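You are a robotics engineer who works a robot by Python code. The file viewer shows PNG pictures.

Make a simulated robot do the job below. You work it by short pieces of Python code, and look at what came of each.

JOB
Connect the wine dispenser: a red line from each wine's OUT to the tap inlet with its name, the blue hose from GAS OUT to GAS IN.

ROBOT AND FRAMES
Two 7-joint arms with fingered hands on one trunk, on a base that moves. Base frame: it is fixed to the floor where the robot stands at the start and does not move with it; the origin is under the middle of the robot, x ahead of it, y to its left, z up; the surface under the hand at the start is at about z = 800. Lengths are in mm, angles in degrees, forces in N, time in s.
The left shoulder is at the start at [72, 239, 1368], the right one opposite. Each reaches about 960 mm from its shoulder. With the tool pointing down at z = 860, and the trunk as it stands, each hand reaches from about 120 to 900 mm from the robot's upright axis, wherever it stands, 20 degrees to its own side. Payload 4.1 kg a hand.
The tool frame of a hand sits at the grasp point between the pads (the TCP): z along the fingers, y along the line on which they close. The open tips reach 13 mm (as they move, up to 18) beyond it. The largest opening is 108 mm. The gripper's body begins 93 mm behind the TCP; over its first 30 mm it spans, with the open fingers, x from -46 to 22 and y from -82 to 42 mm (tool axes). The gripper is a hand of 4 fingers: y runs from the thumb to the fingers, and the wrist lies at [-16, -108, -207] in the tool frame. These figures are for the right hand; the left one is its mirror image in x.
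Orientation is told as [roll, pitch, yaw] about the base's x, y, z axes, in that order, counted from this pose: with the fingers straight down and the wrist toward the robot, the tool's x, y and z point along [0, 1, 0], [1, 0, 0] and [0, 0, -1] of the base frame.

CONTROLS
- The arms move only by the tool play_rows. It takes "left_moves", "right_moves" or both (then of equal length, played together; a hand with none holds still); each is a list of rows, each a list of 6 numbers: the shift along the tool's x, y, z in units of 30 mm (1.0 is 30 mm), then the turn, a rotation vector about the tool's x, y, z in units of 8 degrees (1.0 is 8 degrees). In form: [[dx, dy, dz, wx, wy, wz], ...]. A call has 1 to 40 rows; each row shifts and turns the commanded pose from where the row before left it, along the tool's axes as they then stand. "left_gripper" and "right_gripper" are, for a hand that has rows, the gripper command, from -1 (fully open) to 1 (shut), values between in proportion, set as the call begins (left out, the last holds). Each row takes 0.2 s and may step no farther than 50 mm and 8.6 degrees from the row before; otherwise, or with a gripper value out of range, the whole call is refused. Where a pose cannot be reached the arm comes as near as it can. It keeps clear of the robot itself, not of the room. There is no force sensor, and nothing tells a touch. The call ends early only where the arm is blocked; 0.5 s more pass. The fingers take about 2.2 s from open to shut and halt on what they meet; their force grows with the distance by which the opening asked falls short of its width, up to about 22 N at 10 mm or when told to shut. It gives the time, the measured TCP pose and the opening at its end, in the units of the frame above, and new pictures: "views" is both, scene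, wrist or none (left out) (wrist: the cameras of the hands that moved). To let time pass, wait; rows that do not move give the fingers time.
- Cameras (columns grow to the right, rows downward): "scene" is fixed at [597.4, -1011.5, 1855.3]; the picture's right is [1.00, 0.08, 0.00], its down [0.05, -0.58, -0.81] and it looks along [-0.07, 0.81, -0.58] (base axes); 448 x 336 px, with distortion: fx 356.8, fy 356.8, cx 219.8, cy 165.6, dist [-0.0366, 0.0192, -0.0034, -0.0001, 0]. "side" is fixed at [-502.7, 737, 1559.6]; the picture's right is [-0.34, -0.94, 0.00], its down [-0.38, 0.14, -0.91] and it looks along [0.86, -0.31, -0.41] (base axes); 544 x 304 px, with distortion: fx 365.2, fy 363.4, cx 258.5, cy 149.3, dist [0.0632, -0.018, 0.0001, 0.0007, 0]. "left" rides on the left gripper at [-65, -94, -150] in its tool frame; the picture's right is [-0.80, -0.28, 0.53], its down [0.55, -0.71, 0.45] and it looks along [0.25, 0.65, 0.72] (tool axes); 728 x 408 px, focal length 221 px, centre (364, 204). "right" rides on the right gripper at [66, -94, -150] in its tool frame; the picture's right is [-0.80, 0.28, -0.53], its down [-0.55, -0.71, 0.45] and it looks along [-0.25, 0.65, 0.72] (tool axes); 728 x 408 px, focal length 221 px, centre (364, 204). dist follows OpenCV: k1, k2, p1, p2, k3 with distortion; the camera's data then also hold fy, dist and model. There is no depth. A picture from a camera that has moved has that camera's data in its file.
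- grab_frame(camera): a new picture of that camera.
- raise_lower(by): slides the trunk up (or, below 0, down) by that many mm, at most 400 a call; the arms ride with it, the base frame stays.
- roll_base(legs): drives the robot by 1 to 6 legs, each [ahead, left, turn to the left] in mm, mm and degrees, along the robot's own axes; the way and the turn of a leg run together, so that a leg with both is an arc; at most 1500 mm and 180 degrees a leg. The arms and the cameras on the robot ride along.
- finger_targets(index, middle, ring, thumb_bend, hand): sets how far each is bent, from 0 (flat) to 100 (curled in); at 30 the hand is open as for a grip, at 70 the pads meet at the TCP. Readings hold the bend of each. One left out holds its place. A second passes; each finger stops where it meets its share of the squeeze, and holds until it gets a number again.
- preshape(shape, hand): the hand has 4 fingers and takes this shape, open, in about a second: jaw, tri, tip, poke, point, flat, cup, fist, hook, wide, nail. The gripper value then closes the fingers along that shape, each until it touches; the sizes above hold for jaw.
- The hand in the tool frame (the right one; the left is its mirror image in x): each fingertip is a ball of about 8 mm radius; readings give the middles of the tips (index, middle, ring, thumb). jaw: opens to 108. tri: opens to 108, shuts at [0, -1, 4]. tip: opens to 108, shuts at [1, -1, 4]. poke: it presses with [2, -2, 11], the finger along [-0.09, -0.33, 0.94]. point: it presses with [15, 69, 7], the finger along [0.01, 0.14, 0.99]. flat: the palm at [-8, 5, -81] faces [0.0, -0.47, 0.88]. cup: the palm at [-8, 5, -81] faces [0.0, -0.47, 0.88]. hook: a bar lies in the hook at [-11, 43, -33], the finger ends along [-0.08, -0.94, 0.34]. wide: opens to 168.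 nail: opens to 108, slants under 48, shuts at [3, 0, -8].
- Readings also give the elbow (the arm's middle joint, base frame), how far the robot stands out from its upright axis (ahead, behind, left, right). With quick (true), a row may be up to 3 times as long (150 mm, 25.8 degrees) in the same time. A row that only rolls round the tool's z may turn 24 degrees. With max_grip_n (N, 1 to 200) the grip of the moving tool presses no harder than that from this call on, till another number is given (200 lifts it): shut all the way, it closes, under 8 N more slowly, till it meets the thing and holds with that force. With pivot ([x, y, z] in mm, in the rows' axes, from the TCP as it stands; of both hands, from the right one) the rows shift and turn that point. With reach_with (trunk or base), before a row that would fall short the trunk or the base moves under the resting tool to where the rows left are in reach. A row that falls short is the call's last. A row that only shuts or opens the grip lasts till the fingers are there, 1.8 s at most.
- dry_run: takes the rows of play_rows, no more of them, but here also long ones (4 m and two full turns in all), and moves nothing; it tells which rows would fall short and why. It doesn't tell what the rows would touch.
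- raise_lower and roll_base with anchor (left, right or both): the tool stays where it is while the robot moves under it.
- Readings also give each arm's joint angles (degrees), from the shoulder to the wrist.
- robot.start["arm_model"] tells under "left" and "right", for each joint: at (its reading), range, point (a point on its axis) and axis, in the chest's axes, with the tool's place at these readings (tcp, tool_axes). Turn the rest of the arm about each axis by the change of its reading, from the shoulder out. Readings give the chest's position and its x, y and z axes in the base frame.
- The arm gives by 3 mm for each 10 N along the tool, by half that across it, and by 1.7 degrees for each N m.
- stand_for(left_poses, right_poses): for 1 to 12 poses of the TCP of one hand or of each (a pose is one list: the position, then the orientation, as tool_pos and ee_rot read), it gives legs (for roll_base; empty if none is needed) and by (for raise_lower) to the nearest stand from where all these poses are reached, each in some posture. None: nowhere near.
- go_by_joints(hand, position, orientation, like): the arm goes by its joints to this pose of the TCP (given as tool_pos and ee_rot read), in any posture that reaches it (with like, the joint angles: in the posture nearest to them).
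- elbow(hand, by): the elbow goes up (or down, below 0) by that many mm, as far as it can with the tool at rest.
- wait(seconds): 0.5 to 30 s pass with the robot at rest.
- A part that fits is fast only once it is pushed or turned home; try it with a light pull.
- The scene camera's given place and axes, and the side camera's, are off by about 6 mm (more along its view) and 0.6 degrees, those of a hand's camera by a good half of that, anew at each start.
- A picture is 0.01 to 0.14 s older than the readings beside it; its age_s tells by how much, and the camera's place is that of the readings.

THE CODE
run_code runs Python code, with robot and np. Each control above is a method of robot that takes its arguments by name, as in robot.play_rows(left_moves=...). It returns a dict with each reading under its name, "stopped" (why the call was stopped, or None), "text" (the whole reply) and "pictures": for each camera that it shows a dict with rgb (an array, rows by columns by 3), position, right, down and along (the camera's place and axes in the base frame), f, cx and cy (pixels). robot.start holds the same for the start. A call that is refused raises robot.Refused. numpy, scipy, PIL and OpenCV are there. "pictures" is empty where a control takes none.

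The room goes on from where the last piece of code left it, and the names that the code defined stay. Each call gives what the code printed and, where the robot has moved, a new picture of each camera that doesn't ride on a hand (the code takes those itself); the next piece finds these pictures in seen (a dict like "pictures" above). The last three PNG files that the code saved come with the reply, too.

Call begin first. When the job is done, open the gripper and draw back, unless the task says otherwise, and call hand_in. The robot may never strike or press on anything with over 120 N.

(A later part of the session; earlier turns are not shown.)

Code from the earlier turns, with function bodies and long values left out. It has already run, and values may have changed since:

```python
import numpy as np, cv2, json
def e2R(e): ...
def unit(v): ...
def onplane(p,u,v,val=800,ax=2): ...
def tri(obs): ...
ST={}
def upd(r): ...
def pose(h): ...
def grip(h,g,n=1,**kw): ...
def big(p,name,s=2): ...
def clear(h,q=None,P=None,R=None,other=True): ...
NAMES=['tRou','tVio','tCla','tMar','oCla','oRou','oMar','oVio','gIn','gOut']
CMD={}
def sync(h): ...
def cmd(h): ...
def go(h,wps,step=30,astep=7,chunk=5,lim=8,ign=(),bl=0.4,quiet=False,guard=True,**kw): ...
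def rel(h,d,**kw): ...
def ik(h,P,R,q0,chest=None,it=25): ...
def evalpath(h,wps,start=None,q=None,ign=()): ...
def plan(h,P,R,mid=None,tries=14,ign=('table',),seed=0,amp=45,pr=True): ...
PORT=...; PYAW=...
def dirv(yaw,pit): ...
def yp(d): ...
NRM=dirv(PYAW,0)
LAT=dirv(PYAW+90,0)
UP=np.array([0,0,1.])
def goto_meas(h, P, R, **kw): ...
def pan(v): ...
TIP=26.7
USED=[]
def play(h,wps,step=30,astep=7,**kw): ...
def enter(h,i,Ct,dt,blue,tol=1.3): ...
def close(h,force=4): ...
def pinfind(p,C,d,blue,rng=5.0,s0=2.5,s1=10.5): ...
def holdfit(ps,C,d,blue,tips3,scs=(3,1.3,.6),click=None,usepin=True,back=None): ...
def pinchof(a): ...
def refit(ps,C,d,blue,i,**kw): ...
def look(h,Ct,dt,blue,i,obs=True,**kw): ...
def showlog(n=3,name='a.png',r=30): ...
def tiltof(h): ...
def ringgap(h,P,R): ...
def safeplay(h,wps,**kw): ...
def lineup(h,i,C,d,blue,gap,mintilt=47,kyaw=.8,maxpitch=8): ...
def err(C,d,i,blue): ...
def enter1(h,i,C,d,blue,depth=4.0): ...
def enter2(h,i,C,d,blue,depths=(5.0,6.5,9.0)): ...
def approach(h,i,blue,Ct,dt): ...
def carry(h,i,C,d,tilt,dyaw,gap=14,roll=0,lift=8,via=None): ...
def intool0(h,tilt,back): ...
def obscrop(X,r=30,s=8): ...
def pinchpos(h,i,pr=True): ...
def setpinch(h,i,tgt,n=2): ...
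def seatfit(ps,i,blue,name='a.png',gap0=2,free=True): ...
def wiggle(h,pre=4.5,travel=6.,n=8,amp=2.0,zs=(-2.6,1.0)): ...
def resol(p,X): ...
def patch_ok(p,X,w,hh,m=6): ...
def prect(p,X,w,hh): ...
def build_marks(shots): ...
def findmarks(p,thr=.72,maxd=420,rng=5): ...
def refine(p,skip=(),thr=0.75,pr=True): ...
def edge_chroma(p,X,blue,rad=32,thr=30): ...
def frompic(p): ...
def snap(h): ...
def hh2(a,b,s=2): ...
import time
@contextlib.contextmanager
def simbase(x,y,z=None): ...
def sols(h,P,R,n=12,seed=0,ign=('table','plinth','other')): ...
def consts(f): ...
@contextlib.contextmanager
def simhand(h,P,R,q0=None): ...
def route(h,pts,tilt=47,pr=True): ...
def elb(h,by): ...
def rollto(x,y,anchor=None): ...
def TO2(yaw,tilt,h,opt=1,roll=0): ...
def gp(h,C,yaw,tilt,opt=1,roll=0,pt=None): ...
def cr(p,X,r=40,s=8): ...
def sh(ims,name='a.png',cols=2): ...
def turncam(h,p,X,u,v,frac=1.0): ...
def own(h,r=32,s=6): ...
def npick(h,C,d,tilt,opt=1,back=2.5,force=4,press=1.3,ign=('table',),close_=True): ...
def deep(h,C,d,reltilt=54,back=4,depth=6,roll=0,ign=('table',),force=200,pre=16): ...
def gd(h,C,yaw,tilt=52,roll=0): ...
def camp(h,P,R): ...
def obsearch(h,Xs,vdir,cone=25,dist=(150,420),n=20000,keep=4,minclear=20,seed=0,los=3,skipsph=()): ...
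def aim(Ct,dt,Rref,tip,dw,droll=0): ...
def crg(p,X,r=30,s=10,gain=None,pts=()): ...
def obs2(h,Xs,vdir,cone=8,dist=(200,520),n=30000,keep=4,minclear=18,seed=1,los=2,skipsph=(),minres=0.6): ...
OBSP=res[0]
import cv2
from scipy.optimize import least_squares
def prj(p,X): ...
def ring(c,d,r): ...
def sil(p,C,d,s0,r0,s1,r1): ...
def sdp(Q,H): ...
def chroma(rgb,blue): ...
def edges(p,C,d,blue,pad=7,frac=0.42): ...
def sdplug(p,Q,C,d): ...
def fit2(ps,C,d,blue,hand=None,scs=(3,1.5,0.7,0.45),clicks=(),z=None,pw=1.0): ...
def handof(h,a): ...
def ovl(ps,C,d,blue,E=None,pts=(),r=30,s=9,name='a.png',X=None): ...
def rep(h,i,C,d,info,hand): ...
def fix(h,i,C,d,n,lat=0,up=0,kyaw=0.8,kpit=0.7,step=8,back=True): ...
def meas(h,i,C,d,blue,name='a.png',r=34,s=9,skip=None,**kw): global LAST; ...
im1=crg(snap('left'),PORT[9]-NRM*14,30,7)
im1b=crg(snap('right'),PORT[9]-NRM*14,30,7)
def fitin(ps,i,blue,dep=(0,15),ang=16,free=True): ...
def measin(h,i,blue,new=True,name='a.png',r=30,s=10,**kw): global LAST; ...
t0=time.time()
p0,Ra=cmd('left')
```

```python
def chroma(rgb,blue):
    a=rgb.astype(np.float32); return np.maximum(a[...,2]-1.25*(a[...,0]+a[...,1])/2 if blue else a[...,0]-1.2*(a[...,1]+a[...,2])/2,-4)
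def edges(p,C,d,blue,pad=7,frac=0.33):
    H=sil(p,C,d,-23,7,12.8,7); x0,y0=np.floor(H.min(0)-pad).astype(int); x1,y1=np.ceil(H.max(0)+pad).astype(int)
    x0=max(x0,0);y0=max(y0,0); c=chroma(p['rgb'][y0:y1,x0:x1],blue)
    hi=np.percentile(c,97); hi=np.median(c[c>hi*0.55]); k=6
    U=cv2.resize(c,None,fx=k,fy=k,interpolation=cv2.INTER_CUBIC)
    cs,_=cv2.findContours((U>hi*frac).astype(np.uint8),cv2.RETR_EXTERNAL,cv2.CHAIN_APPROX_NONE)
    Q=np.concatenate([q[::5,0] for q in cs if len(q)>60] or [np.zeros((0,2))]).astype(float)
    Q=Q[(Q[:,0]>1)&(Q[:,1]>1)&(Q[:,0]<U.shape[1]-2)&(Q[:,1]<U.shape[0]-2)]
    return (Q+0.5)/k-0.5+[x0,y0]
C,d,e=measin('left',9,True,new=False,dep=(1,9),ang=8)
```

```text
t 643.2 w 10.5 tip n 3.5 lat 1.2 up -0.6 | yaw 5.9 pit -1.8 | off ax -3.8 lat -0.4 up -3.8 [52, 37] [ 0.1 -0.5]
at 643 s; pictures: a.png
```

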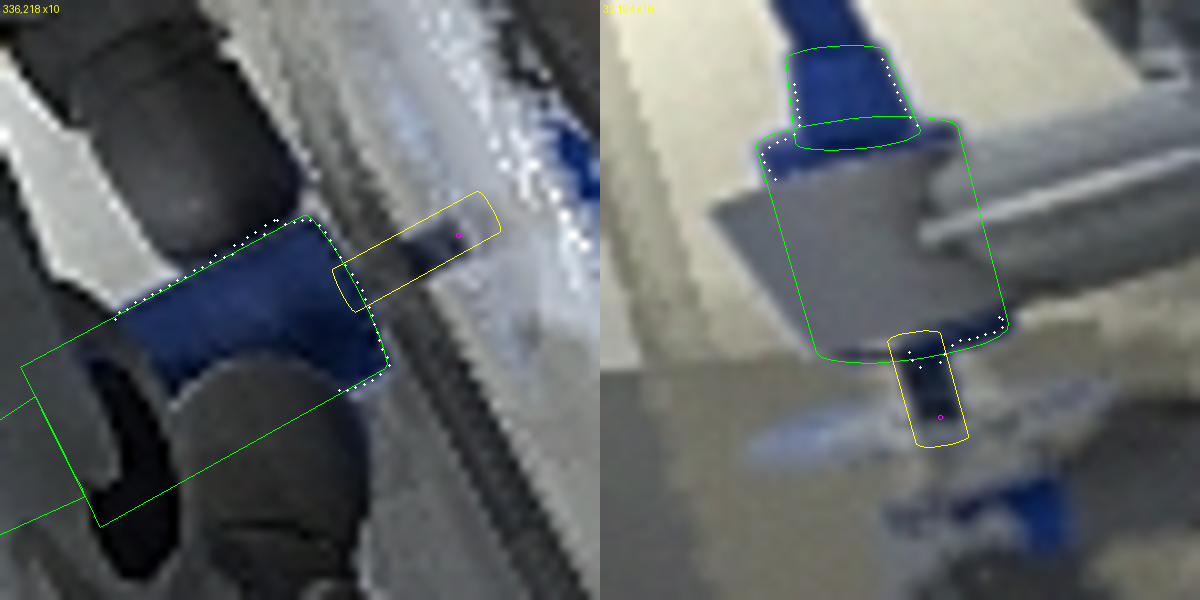

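```python
p0,Ra=cmd('left')
play('left',[(p0+LAT*1.8,Ra)],step=6)
grip('left',0.66,n=2,max_grip_n=200)
C,d,e=measin('left',9,True,dep=(1,8),ang=12,name=None,s=7); im=LAST[2]
hd=handof('left',LAST[0]); v=pan(C-d*2-hd[0]); print(v.round(1))
p0,Ra=cmd('left')
play('left',[(p0+UP*(v[2]-1.0),Ra)],step=4)
C,d,e=measin('left',9,True,dep=(1,8),ang=12,name=None,s=7); sh(im+LAST[2],cols=4)
```

```text
t 645.5 w 20.8 tip n 3.2 lat 0.8 up 0.1 | yaw 9.0 pit 0.2 | off ax -4.5 lat -9.5 up -4.2 [32, 0] [-0.1  0. ]
[ -4.9 -10.3  -4.2]
t 646.5 w 19.2 tip n 3.3 lat -0.1 up 0.5 | yaw 10.4 pit 1.0 | off ax -5.0 lat -10.9 up 1.6 [33, 0] [0. 0.]
at 646 s; pictures: scene, side, a.png
```

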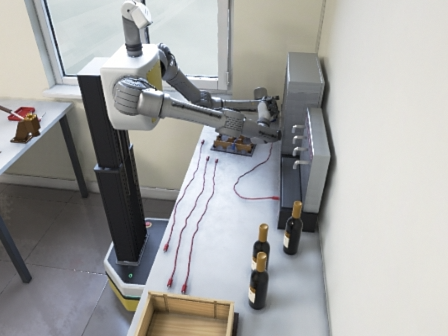

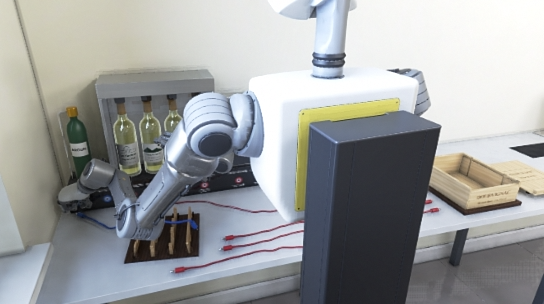

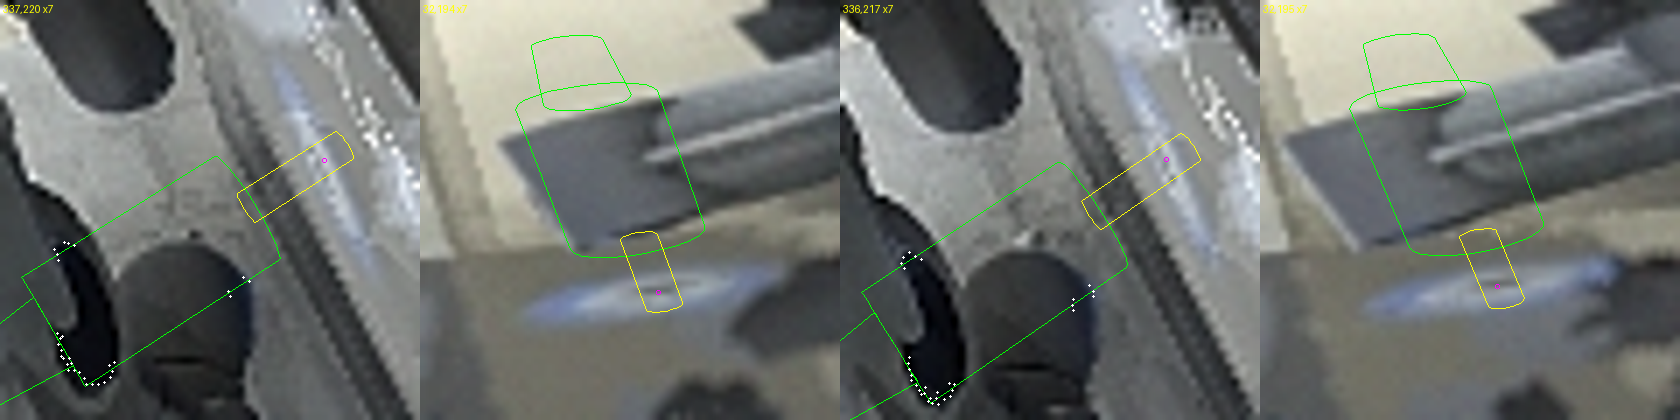

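```python
grip('left',0.48,max_grip_n=200)
go('left',[gp('left',[735,925,875],10,30,2)],ign=('table',),quiet=True)
pa=refine(snap('left'),skip=(1,)); pb=refine(snap('right'),skip=(1,))
sh([crg(pa,[770,940,808],80,4),crg(pb,[770,940,808],80,4)])
```

```text
refine left ports [8, 9] marks 1 e [-0.7 -0.8 -1.   0.1  0.1 -0.1] med res 0.12 px
refine right ports [8] marks 5 e [ 0.7  0.2 -0.  -0.1 -0.1 -0.2] med res 0.09 px
at 648 s; pictures: scene, side, a.png
```

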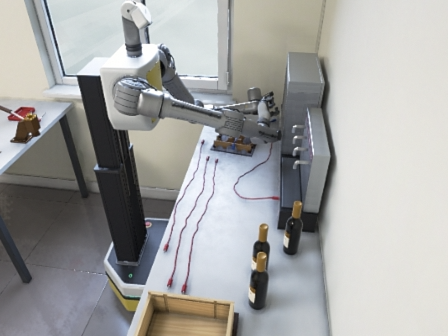

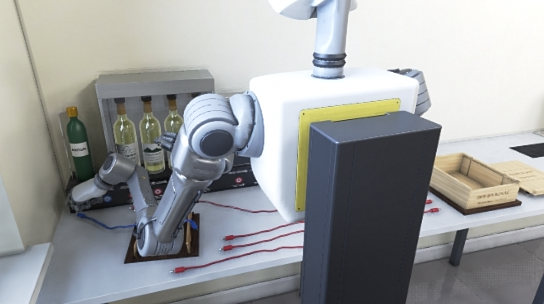

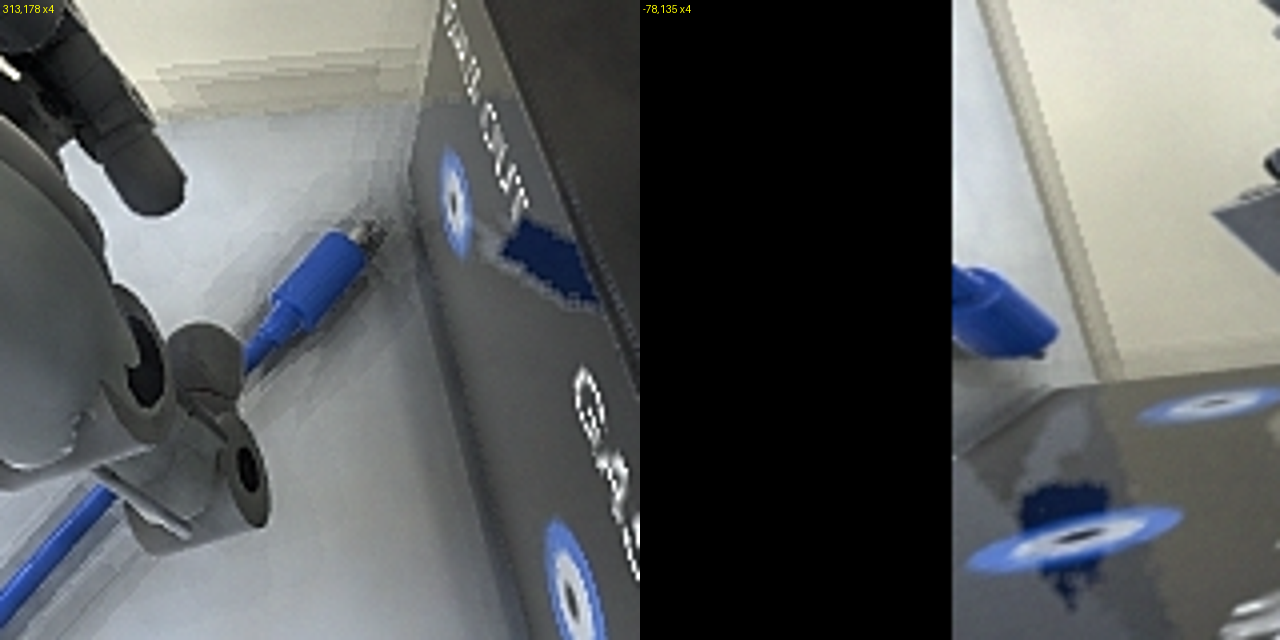

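```python
X=np.array(onplane(pa,313+318/4,178+280/4,807.6)); 
C,d,info=fit2([pa],X,dirv(38,0),True,z=807.4); print(C,yp(d),info['n'])
for yw,tl in ((15,28),(22,28),(30,28),(30,33),(38,33)):
    P,R=gp('left',np.r_[C[:2],809.5]-d*4,yw,tl,2)
    q,e=ik('left',P,R,np.array(ST['left_joint angles']),it=60)
    print(yw,tl,round(e,1),{k:(round(v[0]),v[1]) for k,v in clear('left',q=q,P=P,R=R).items() if v[0]<30})
```

```text
[772.  952.6 807.4] [42.2 -0.4] [73]
15 28 0.2 {'plinth': (23, 15), 'cab': (-6, 0), 'wall': (24, 10), 'table': (1, 14)}
22 28 0.0 {'plinth': (20, 15), 'cab': (-11, 0), 'gas': (20, 0), 'wall': (28, 10), 'table': (1, 14)}
30 28 0.0 {'plinth': (17, 9), 'cab': (-7, 0), 'gas': (7, 0), 'table': (1, 14)}
30 33 0.3 {'plinth': (17, 15), 'cab': (-13, 0), 'gas': (20, 0), 'table': (0, 14)}
38 33 0.0 {'plinth': (12, 9), 'cab': (-9, 0), 'gas': (7, 0), 'table': (0, 14)}
at 648 s; pictures: none, as the robot has not moved
```

```python
P,R=gp('left',np.r_[C[:2],809.8]-d*1,12,34,2)
q,e=ik('left',P,R,np.array(ST['left_joint angles']),it=60); print({k:(round(v[0]),v[1]) for k,v in clear('left',q=q,P=P,R=R).items() if v[0]<30})
grip('left',0.40,max_grip_n=200)
go('left',[(P+UP*22,R)],ign=('table',),quiet=True)
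goto_meas('left',P+UP*5,R,ign=('table',),quiet=True); rel('left',-UP*5.5,ign=('table',),step=4,bl=0.7,quiet=True)
im=[crg(snap('left'),C,35,6)]
grip('left',1,n=3,max_grip_n=5); print(ST['left_grip_width']); im.append(crg(snap('left'),C,35,6))
p0,Ra=cmd('left')
go('left',[(p0+UP*2,Ra),(p0+UP*2+np.array([-65,-8,0.]),Ra)],ign=('table',),step=12,quiet=True); print(ST['left_grip_width'])
im.append(crg(snap('left'),pose('left')[0]+UP*8,35,6))
sh(im,cols=3)
```

```text
{'plinth': (22, 15), 'cab': (9, 0), 'wall': (21, 10), 'table': (1, 14), 'rack': (22, 30)}
14.5
11.5
at 655 s; pictures: scene, side, a.png
```

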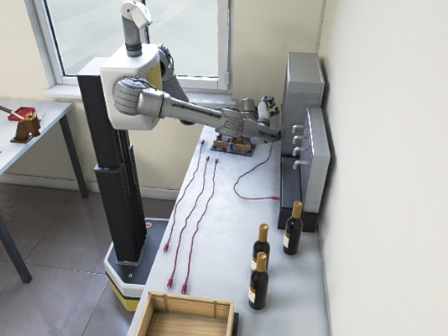

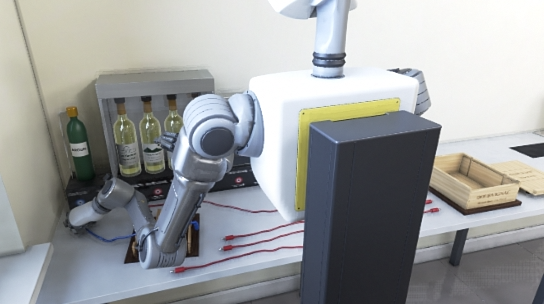

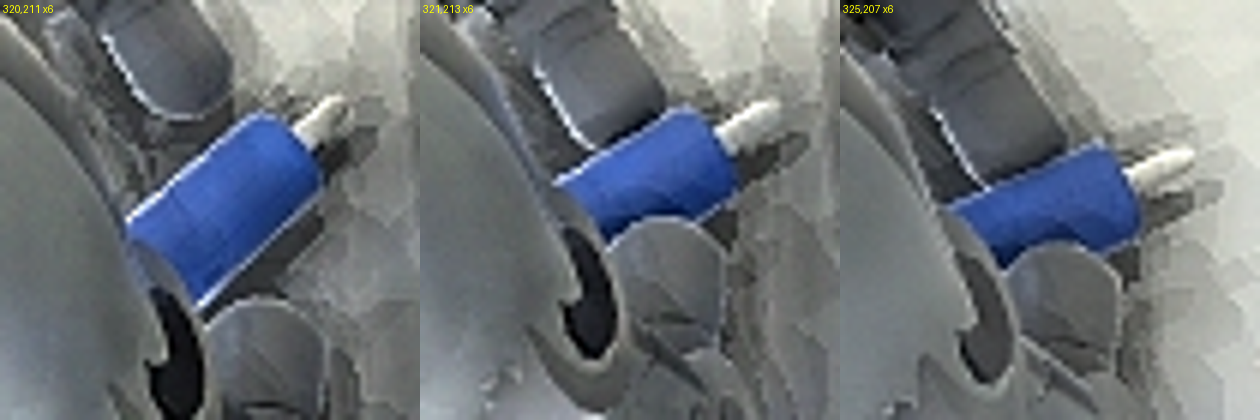

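```python
rel('left',-UP*1.5,ign=('table',),step=4,quiet=True)
grip('left',0.48,max_grip_n=200)
p0,Ra=cmd('left'); go('left',[gp('left',[700,925,850],35,26,2)],ign=('table',),quiet=True)
elb('left',30)
pa=refine(snap('left'),skip=(1,))
c=chroma(pa['rgb'],True); ovl_=crg(pa,[707,944,808],50,6); sh([ovl_])
```

```text
elbow None [333.9, 768.4, 1012.4] [ 21.  31. -15.  74.  -8. -99. 141.] dp [-1.5  1.1 -0.8] {'cab': (23, 0), 'table': (40, 14)}
refine left ports [9] marks 0 e [ 0.3  0.7  0.5  0.  -0.   0. ] med res 0.01 px
at 660 s; pictures: scene, side, a.png
```

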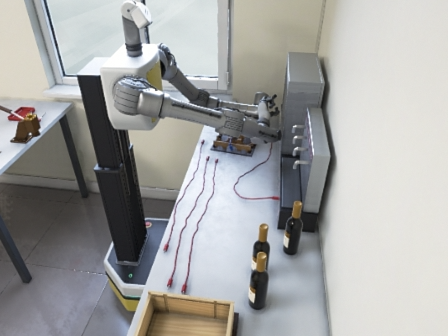

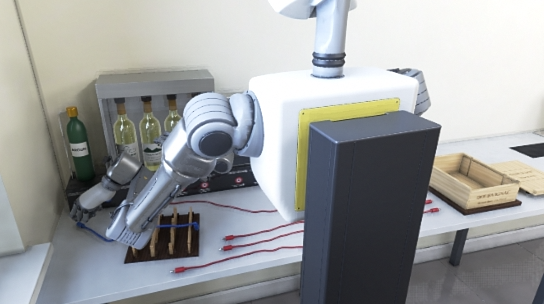

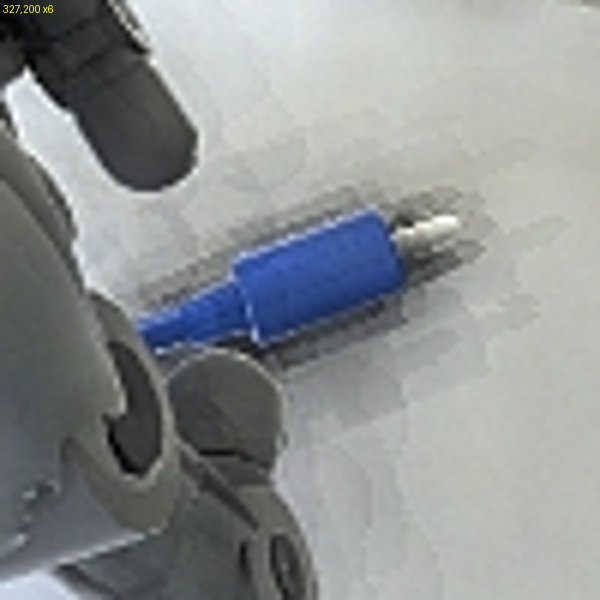

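```python
X=np.array(onplane(pa,327+320/6,200+277/6,807.4))
C,d,info=fit2([pa],X,dirv(37,0),True,z=807.4); print(C,yp(d),info['n']); yaw=yp(d)[0]
npick('left',C,d,30,opt=2,back=4.0,force=4,press=1.8)
Cq=PORT[9]-NRM*(TIP+4.5+11)+UP*3-LAT*0.5
W=[gp('left',c,y,30,2,ro) for c,y,ro in [((C[0],C[1],820),yaw,0),((730,946,834),15,0),(Cq,PYAW-3,1)]]
go('left',W,ign=('table',),chunk=30,step=15,astep=6,quiet=True)
C,d,e=meas('left',9,PORT[9]-NRM*(TIP+10),dirv(PYAW+2,3),True,name=None,s=6); im=LAST[2]
C,d=fix('left',9,C,d,-3.5,kpit=0.5)
C,d,e=meas('left',9,C,d,True,skip=(1,),name=None,s=6); sh(im+LAST[2],cols=4)
```

```text
[708.1 949.3 807.4] [37.3 -0.1] [94]
down [-0.6  0.5  0.6]
closed 12.0 t 663.9
t 666.2 w 10.3 tip n -10.3 lat 1.2 up 1.7 | yaw 3.6 pit 6.6 | off ax 5.3 lat 0.4 up -2.5 [82, 39] [-0.1 -0.3]
t 667.9 w 11.0 tip n -3.5 lat -1.0 up 1.3 | yaw 0.7 pit 5.8 | off ax 5.8 lat 0.0 up -2.6 [81, 43] [-0.1 -0.2]
at 668 s; pictures: scene, side, a.png
```

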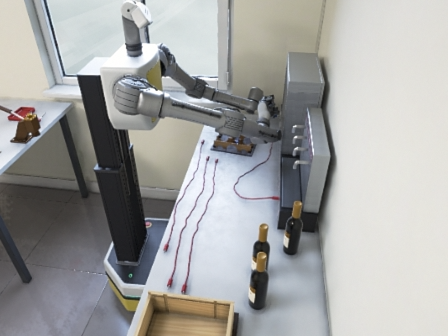

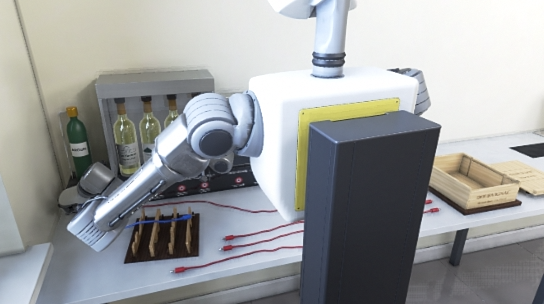

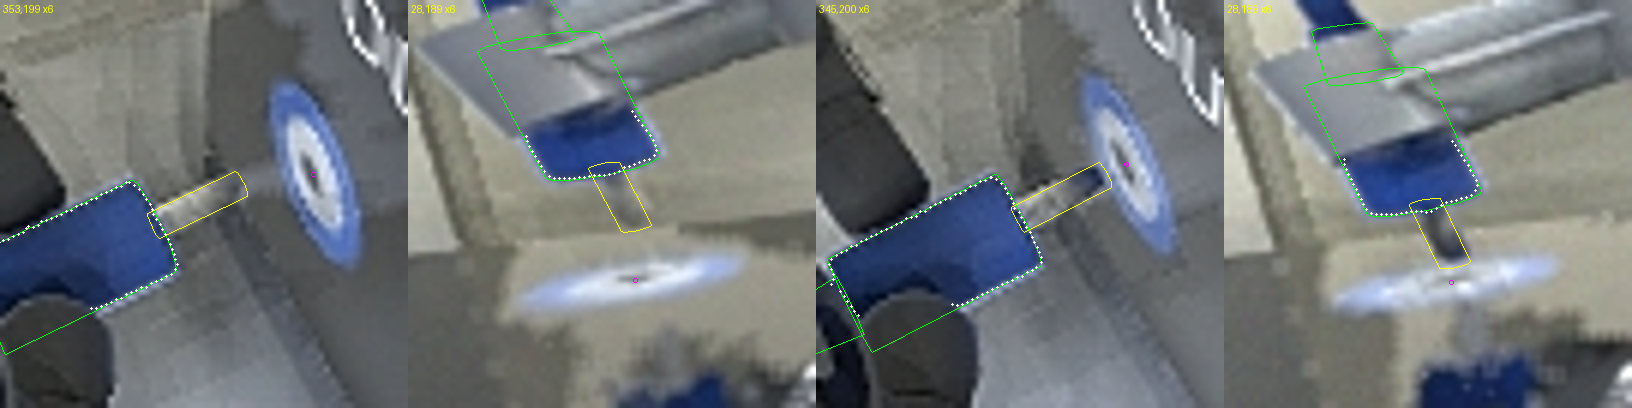

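```python
C,d=fix('left',9,C,d,2.6,lat=0.1,up=0.0,kyaw=0,kpit=0,step=6)
p0,Ra=cmd('left')
play('left',[(p0+UP*2.8+NRM*1.0,Ra)],step=6)
C,d,e=meas('left',9,PORT[9]+NRM*(3.3-TIP),dirv(PYAW+1,1),True,scs=(2,1.2,0.7,0.45),s=9)
```

```text
t 669.9 w 12.1 tip n 3.6 lat -0.1 up -0.0 | yaw -0.1 pit 2.2 | off ax 5.5 lat 0.3 up -3.9 [82, 38] [-0.  -0.3]
at 670 s; pictures: scene, side, a.png
```

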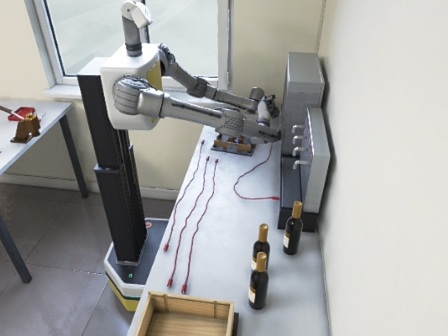

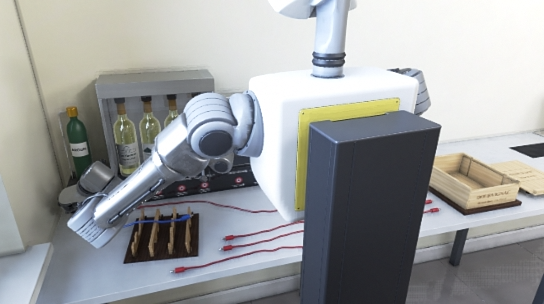

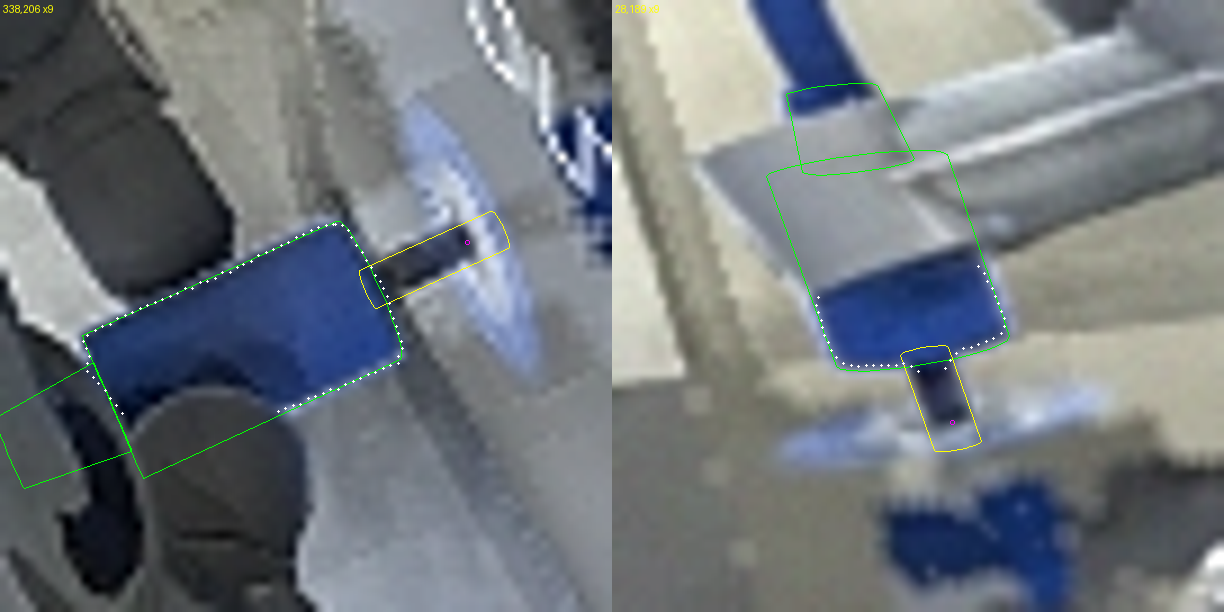

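```python
def rows_to(h,offs):
    p0,Ra=cmd(h); rows=[]; prev=np.zeros(3)
    for o in offs:
        w=NRM*o[0]+LAT*o[1]+UP*o[2]; rows.append(list(map(float,Ra.T@(w-prev)/30))+[0,0,0]); prev=w
    return rows,p0+prev,Ra
def push(h,offs,**kw):
    rows,pn,Ra=rows_to(h,offs)
    r=robot.play_rows(**{h+'_moves':rows},**kw); upd(r); CMD[h]=(pn,Ra)
    if r['stopped']: print('STOPPED',r['stopped']); sync(h)
    print('lag',pan(pose(h)[0]-pn).round(1),'w',ST[h+'_grip_width'])
push('left',[(0,0,0),(0.3,0,0.2),(1,0,0.4),(3,0,0.6),(5,0,0.6),(7,0,0.6),(9,0,0.6),(10,0,0.6)],left_gripper=1,max_grip_n=200)
C,d,e=measin('left',9,True,dep=(2,14),ang=8)
```

```text
lag [-3.8 -0.1 -2.7] w 9.8
t 672.0 w 9.8 tip n 9.3 lat -0.1 up 0.3 | yaw -2.1 pit 1.7 | off ax 4.3 lat 0.3 up -3.8 [71, 43] [-0.1 -0. ]
at 672 s; pictures: scene, side, a.png
```

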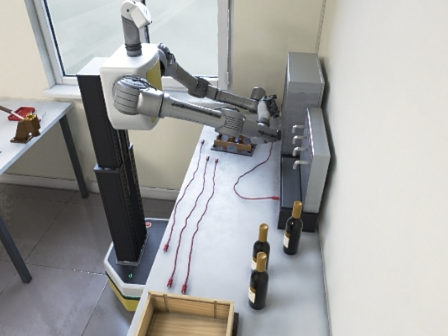

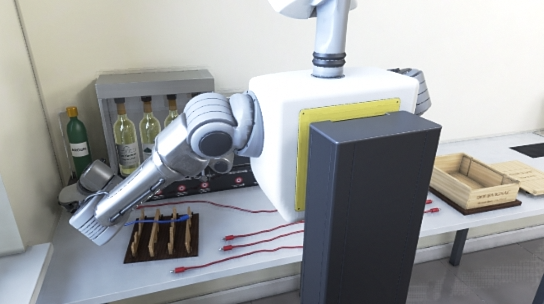

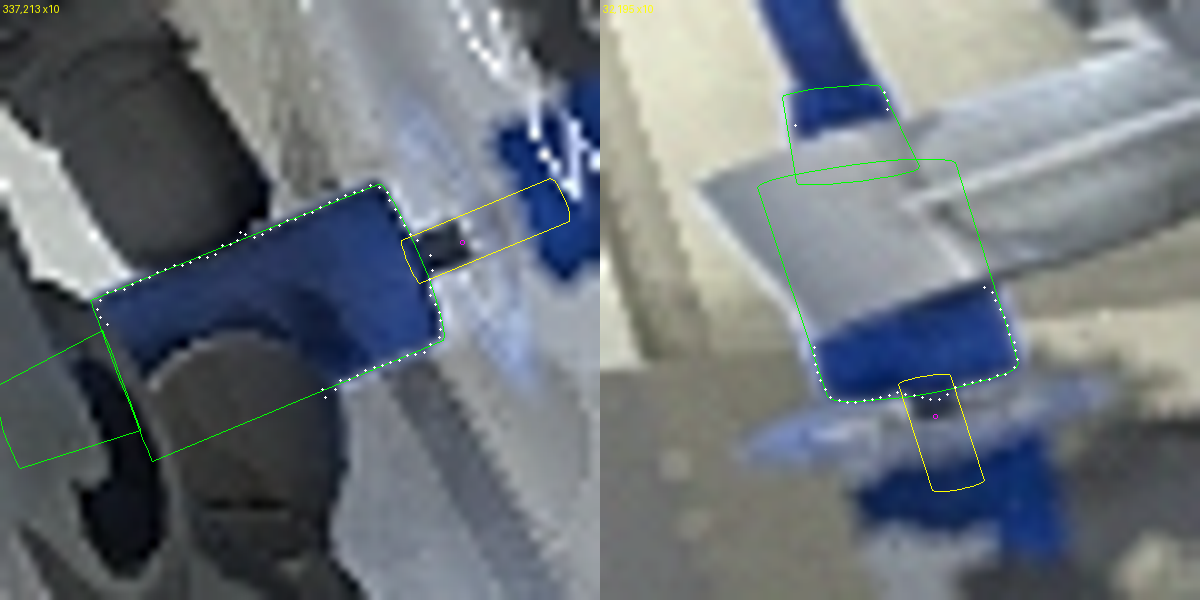

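```python
p0,Ra=pose('left')
print({k:(round(v[0]),v[1]) for k,v in clear('left',P=p0+NRM*5,R=Ra).items() if v[0]<25}, pan(LAST[0]['position']-PORT[9]).round())
push('left',[(1.5,0.3,0.3),(3,0.5,0.3),(4.5,0.5,0.3),(6,0.5,0.3)])
C,d,e=measin('left',9,True,dep=(8,15),ang=4)
```

```text
{'plinth': (7, 14), 'cab': (10, 0), 'wall': (12, 10)} [-36. -93. 156.]
lag [-3.6  1.3 -2. ] w 9.7
t 673.3 w 9.7 tip n 16.4 lat 0.8 up -0.7 | yaw 1.2 pit -2.7 | off ax 6.4 lat -1.2 up -2.7 [62, 25] [0.  0.3]
at 673 s; pictures: scene, side, a.png
```

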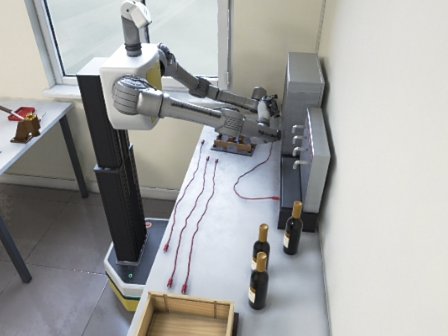

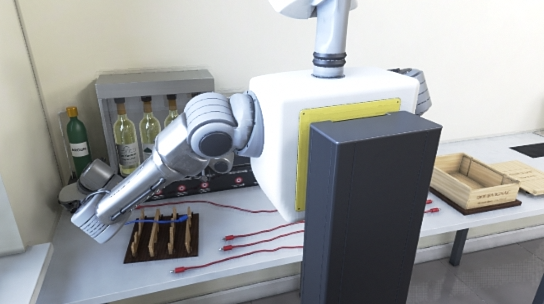

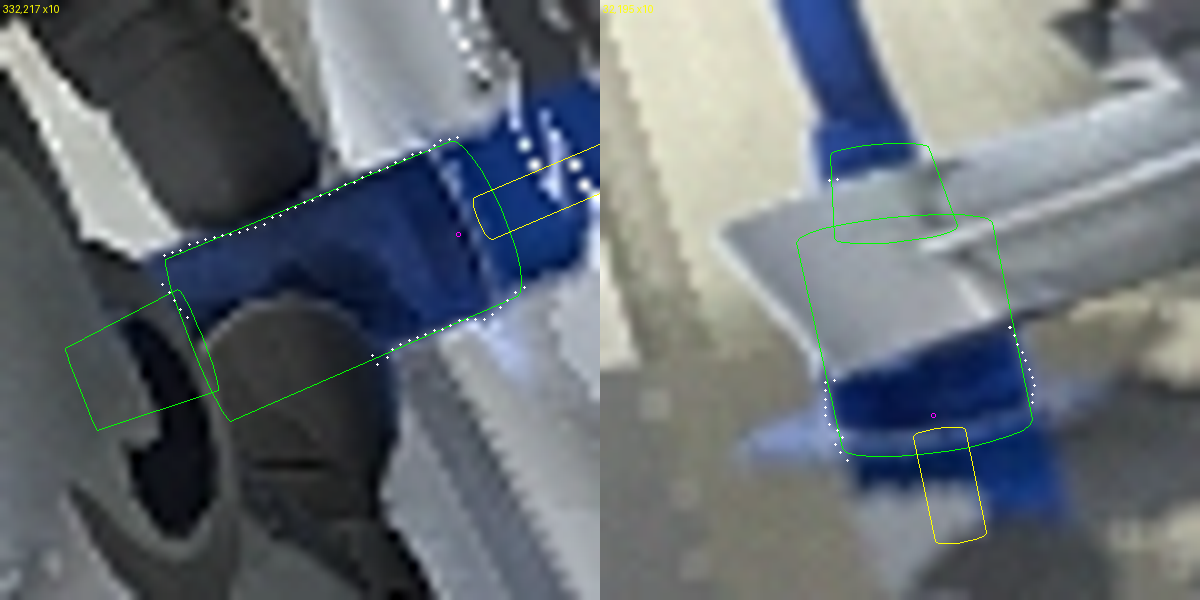

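```python
push('left',[(1.2,0,0),(2.5,0,0),(2.5,0,0)])
push('left',[(-3,0,0)])
grip('left',0.5,n=2,max_grip_n=200)
rel('left',-NRM*14+UP*12,ign=('table','plinth'),step=10,quiet=True)
def seat(ps,i,blue,name='a.png',r=34,s=9,dep=13.9):
    d=NRM; C=PORT[i]-d*(TIP-dep); x=np.r_[C,yp(d),np.zeros(len(ps))]
    E=[edges(p,C,d,blue) for p in ps]
    # keep only edge points that lie behind the middle of the body (not the reflection)
    for sc in (2.5,1.2,0.6):
        Cx=x[:3]; S=[]
        for p,Q in zip(ps,E):
            a=prj(p,np.array([Cx-d*21,Cx+d*6])); u=unit(a[1]-a[0]); s_=sdplug(p,Q,Cx,d)
            S.append(Q[(np.abs(s_)<sc*2.2)&((Q-a[0])@u>0)&((Q-a[1])@u<0)])
        def f(y):
            r_=[np.sign(t)*sc*np.sqrt(np.log1p((t/sc)**2))*2 for t in [sdplug(p,Q,y[:3],d)-y[3+k] for k,(p,Q) in enumerate(zip(ps,S)) if len(Q)]]
            e=pan(y[:3]-C); return np.concatenate(r_+[y[3:]/0.25,[e[0]/5,e[1]/0.5,e[2]/0.5]])
        y=least_squares(f,np.r_[x[:3],x[5:]]).x; x[:3]=y[:3]; x[5:]=y[3:]
    e=pan(x[:3]+d*12.8-PORT[i]); print(NAMES[i],'gap %.1f lat %.1f up %.1f'%(-e[0],e[1],e[2]),[len(q) for q in S])
    return ovl(ps,x[:3],d,blue,S,[PORT[i]],r=r,s=s,name=name,X=PORT[i]-NRM*14)
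a=refine(snap('left'),skip=(1,9)); b=refine(snap('right'),skip=(1,9))
seat([a,b],9,True);
```

```text
lag [-5.7  1.3 -2. ] w 9.8
lag [-2.7  1.2 -2. ] w 10.0
refine left ports [8] marks 0 e [ 0.2 -0.7  0.1 -0.  -0.   0. ] med res 0.01 px
refine right ports [8] marks 5 e [-0.4  1.2 -0.6 -0.1 -0.  -0.1] med res 0.10 px
gOut gap -0.4 lat -0.1 up -0.3 [59, 41]
at 677 s; pictures: scene, side, a.png
```

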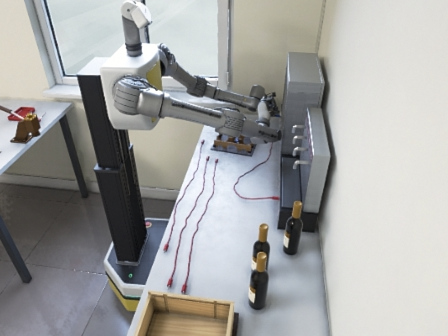

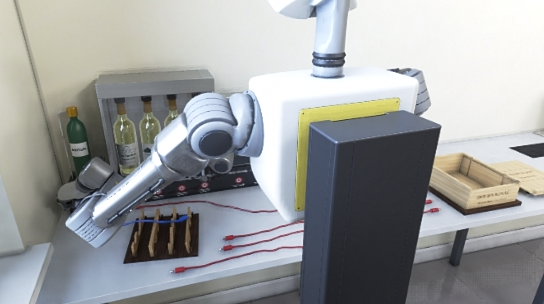

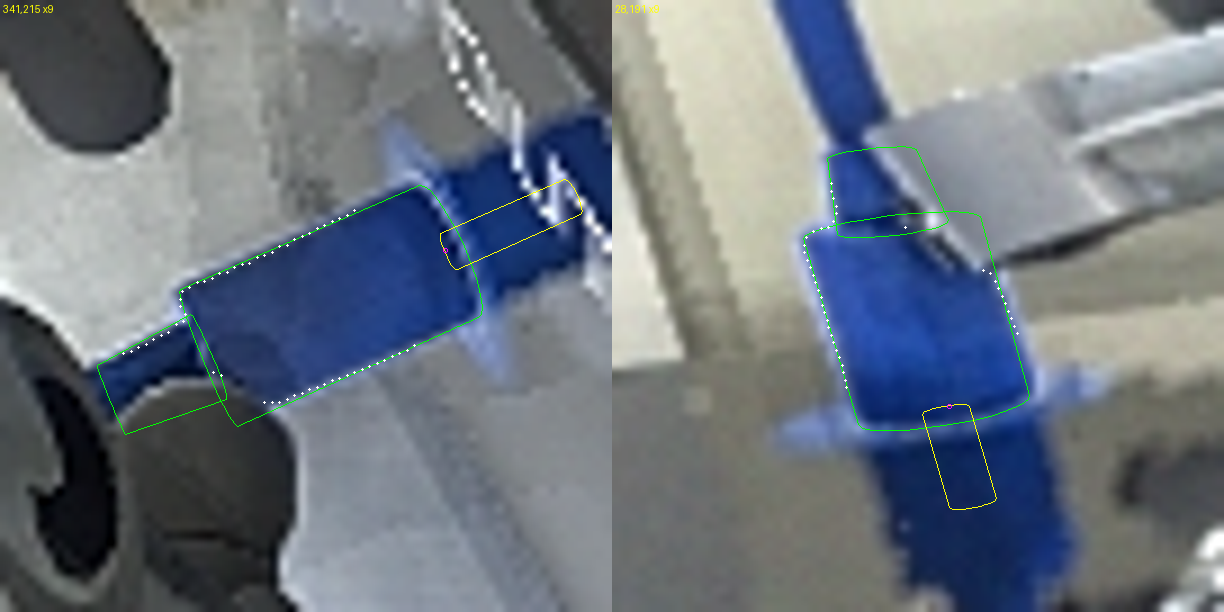

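```python
USED.append(9)
rel('left',UP*70-NRM*50-LAT*20,ign=('table','plinth'),quiet=True)
p0,Ra=cmd('right'); go('right',[(p0+np.array([-70,-140,30.]),Ra)],quiet=True)
go('right',plan('right',np.array([600,250,1030.]),e2R([10,0,20])),quiet=True)
go('left',plan('left',np.array([600,720,1000.]),e2R([-15,0,30])))
pa=refine(snap('left'),skip=tuple(USED)); pb=refine(snap('right'),skip=tuple(USED))
big(pa,'a.png',1); big(pb,'b.png',1)
```

```text
plan right {'err': np.float64(0.0), 'marg': np.float64(9.0), 'clear': np.float64(96.0), 'ck': ('cab', 15, 0), 'speed': np.float64(7.0), 'q': array([ 105.,   57., -137.,  135.,    6.,  -39.,  132.]), 'n': np.int64(19), 'endm': np.float64(9.0), 'elb': array([ 490.,  -85., 1459.])}
plan left {'err': np.float64(0.0), 'marg': np.float64(6.0), 'clear': np.float64(48.0), 'ck': ('wall', 27, 9), 'speed': np.float64(5.0), 'q': array([  3.,  68., -23., 138.,  26., -76.,  91.]), 'n': np.int64(10), 'endm': np.float64(6.0), 'elb': array([ 208.,  937., 1153.])}
left [601.3 720.4 998.5] [-14.8   0.   30. ] w 27.5 elb [ 202.7  937.  1152.9] q [  2.7  68.5 -23.1 138.5  24.8 -76.9  91.4] t 691.2
   err [ 1.3  0.4 -1.5] [0.2 0.1 0. ] {}
refine left ports [3, 4, 5, 6, 7, 8] marks 5 e [-0.2 -0.9 -0.9 -0.2  0.1 -0.1] med res 0.05 px
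refine right ports [0, 3, 4] marks 1 e [ 0.2 -0.2  0.2 -0.1 -0.  -0. ] med res 0.06 px
at 691 s; pictures: scene, side, a.png, b.png
```

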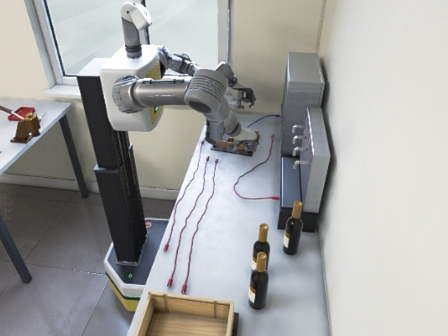

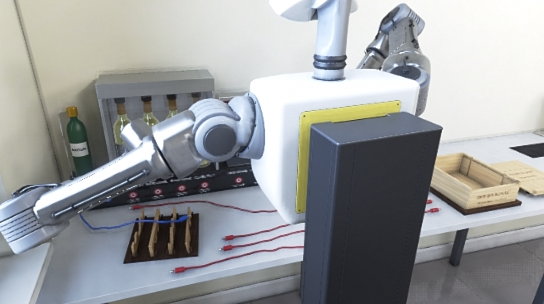

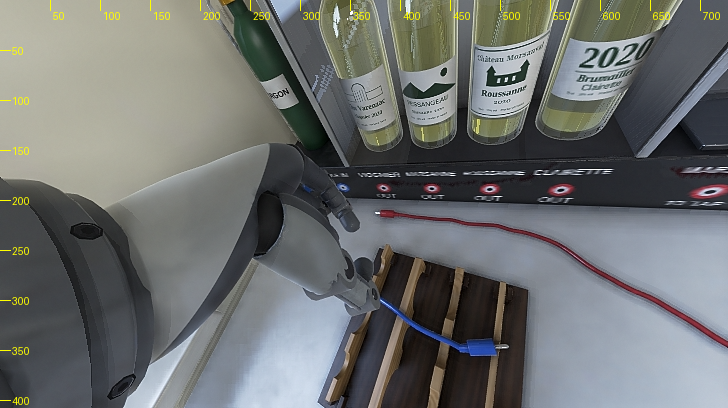

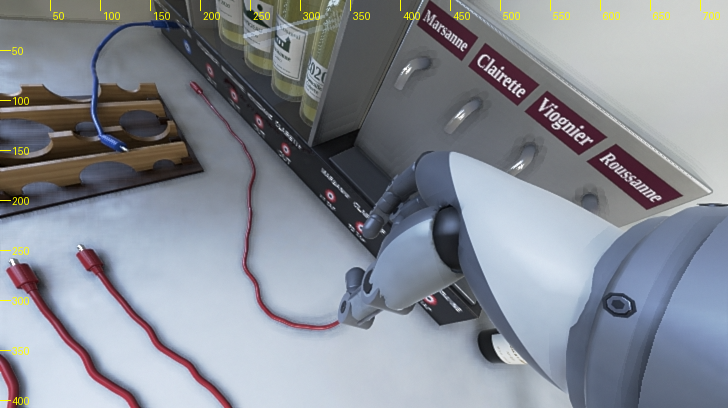

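```python
X,rs=tri([(pa,481,347),(pb,111,144)]); print(X,rs)
go('left',[gp('left',X+np.array([-10,35,75.]),-65,28,2)],quiet=True)
pa2=refine(snap('left'),skip=tuple(USED))
C,d,info=fit2([pa,pb,pa2],X,dirv(-65,0),True); print(C,yp(d),info['n'],info['dil'])
ovl([pa,pb,pa2],C,d,True,info['E'],r=40,s=6);
```

```text
[556.1 620.7 848.7] [1.5, 1.5]
refine left ports [3, 4, 5, 6, 7] marks 13 e [-0.2 -1.6 -0.3 -0.   0.1  0. ] med res 0.11 px
[557.2 621.  851.5] [-76.7   5.5] [98, 62, 92] [0.1 0.  0.2]
at 693 s; pictures: scene, side, a.png
```

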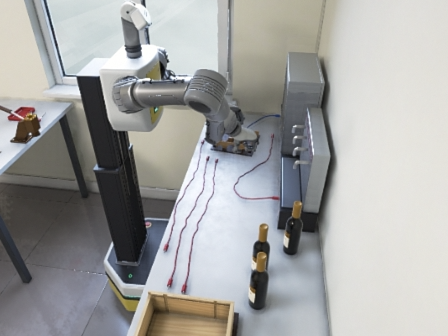

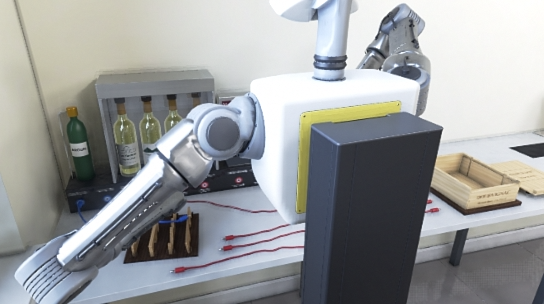

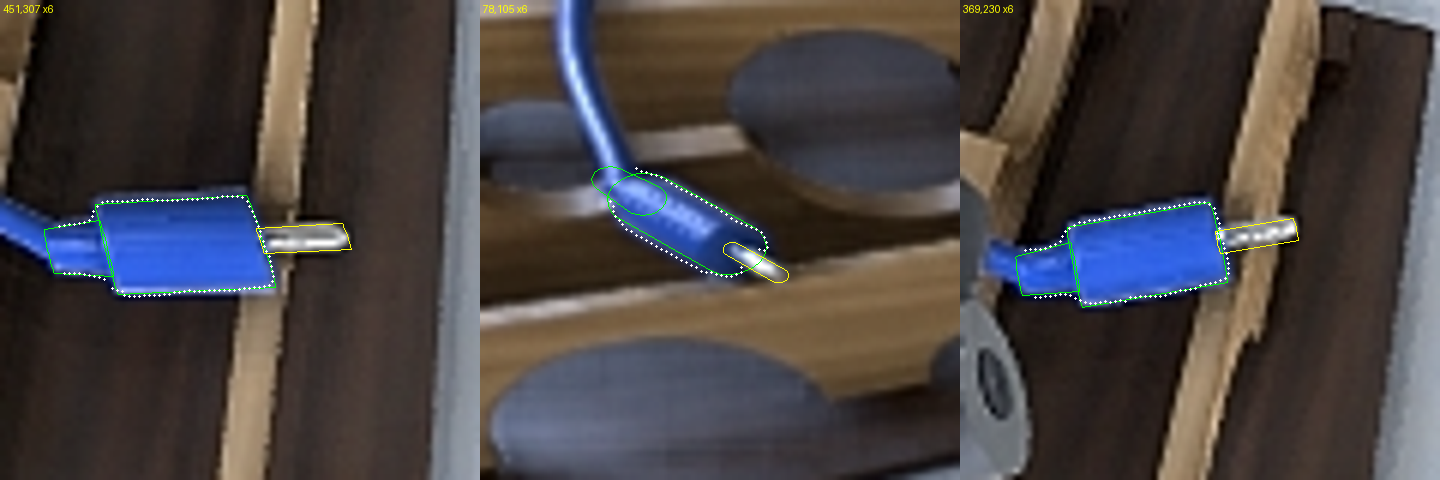

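```python
OBS9=OBSP
OBSP=(OBS9[0]-LAT*85,OBS9[1])
go('right',plan('right',*OBSP))
Cg=C-d*4.5+UP*0.3; yaw=yp(d)[0]
P,R=gp('left',Cg,yaw,28,2)
Cq=PORT[8]-NRM*(TIP+4.5+11)+UP*1
W=[gp('left',c,y,tl,2,ro) for c,y,tl,ro in [(Cg+UP*25,yaw,28,0),((640,690,885),-45,29,0),((705,790,875),-15,30,0),((735,850,850),PYAW,30,0),(Cq,PYAW,30,0)]]
e=evalpath('left',[(P+UP*20,R),(P,R)]+W,ign=('table','rack')); print(e['ck'],round(e['clear']),round(e['marg']),e['q'].round(),e['elb'].round())
e=evalpath('left',W,ign=('table',)); print(e['ck'],round(e['clear']))
pb=refine(snap('right'),skip=tuple(USED)); big(pb,'b.png',1)
```

```text
plan right {'err': np.float64(0.0), 'marg': np.float64(17.0), 'clear': np.float64(30.0), 'ck': ('cab', 15, 17), 'speed': np.float64(11.0), 'q': array([  70.,   15.,  -97.,   56., -112.,  -58.,  145.]), 'n': np.int64(18), 'endm': np.float64(27.0), 'elb': array([ 543.,  118., 1177.])}
right [ 739.2  576.8 1055.8] [-89.8 -44.7 136.3] w 30.3 elb [ 546.9  113.2 1175.5] q [  69.7   16.   -95.5   58.7 -112.7  -56.6  143.8] t 698.4
   err [-1.1 -0.7  0.1] [-0.2 -0.   0.1] {'cab': (31, 15)}
('cab', 0, 18) 31 16 [ 15.  32. -17.  81.  -9. -72. 118.] [299. 778. 995.]
('rack', 14, 1) 3
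refine right ports [7, 8] marks 7 e [-0.5  0.9  0.7 -0.1 -0.  -0.1] med res 0.11 px
at 698 s; pictures: scene, side, b.png
```

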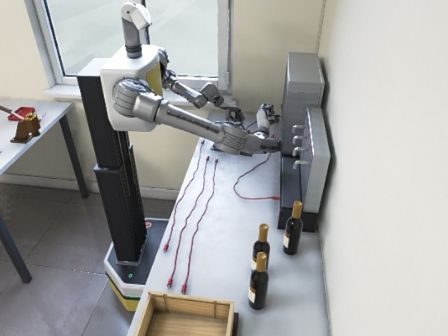

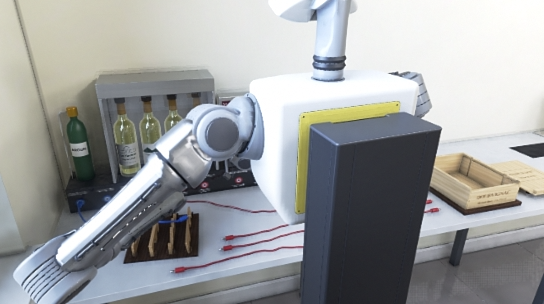

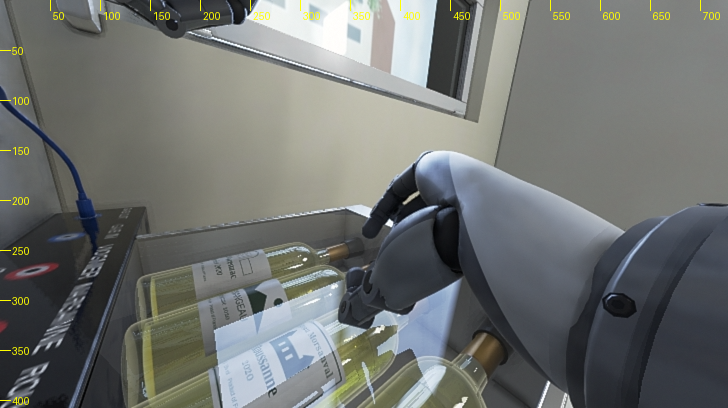

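```python
grip('left',0.53,max_grip_n=200)
go('left',[(P+UP*22,R)],ign=('table','rack'),quiet=True)
a=refine(snap('left'),skip=tuple(USED)); off=a['P']-pose('left')[0]; print('cam-vs-reading',off.round(1))
go('left',[(P-off+UP*4,R)],ign=('table','rack'),step=8,quiet=True)
goto_meas('left',P-off,R,ign=('table','rack'),quiet=True)
a=refine(snap('left'),skip=tuple(USED)); hd=handof('left',a)
C2,d2,info=fit2([pa2,a,pa],C,d,True,scs=(1,0.7,0.5,0.45)); rep('left',8,C2,d2,info,hd)
ovl([a],C2,d2,True,info['E'][1:],r=40,s=7); print({k:(round(v[0]),v[1]) for k,v in clear('left').items() if v[0]<40})
```

```text
refine left ports [2, 3, 4, 5, 6, 8] marks 22 e [ 0.3 -0.6 -0.9  0.2  0.1 -0. ] med res 0.06 px
cam-vs-reading [ 0.3 -1.6  0.8]
refine left ports [2, 3, 4, 5, 6, 7, 8] marks 24 e [-2.  -0.2  0.1  0.1  0.1  0. ] med res 0.05 px
t 701.1 w 24.0 tip n -218.6 lat -280.7 up 13.7 | yaw -73.2 pit 6.9 | off ax 7.5 lat -0.2 up 0.4 [89, 105, 96] [0.2 0.2 0. ]
{'rack': (-24, 15)}
at 701 s; pictures: scene, side, a.png
```

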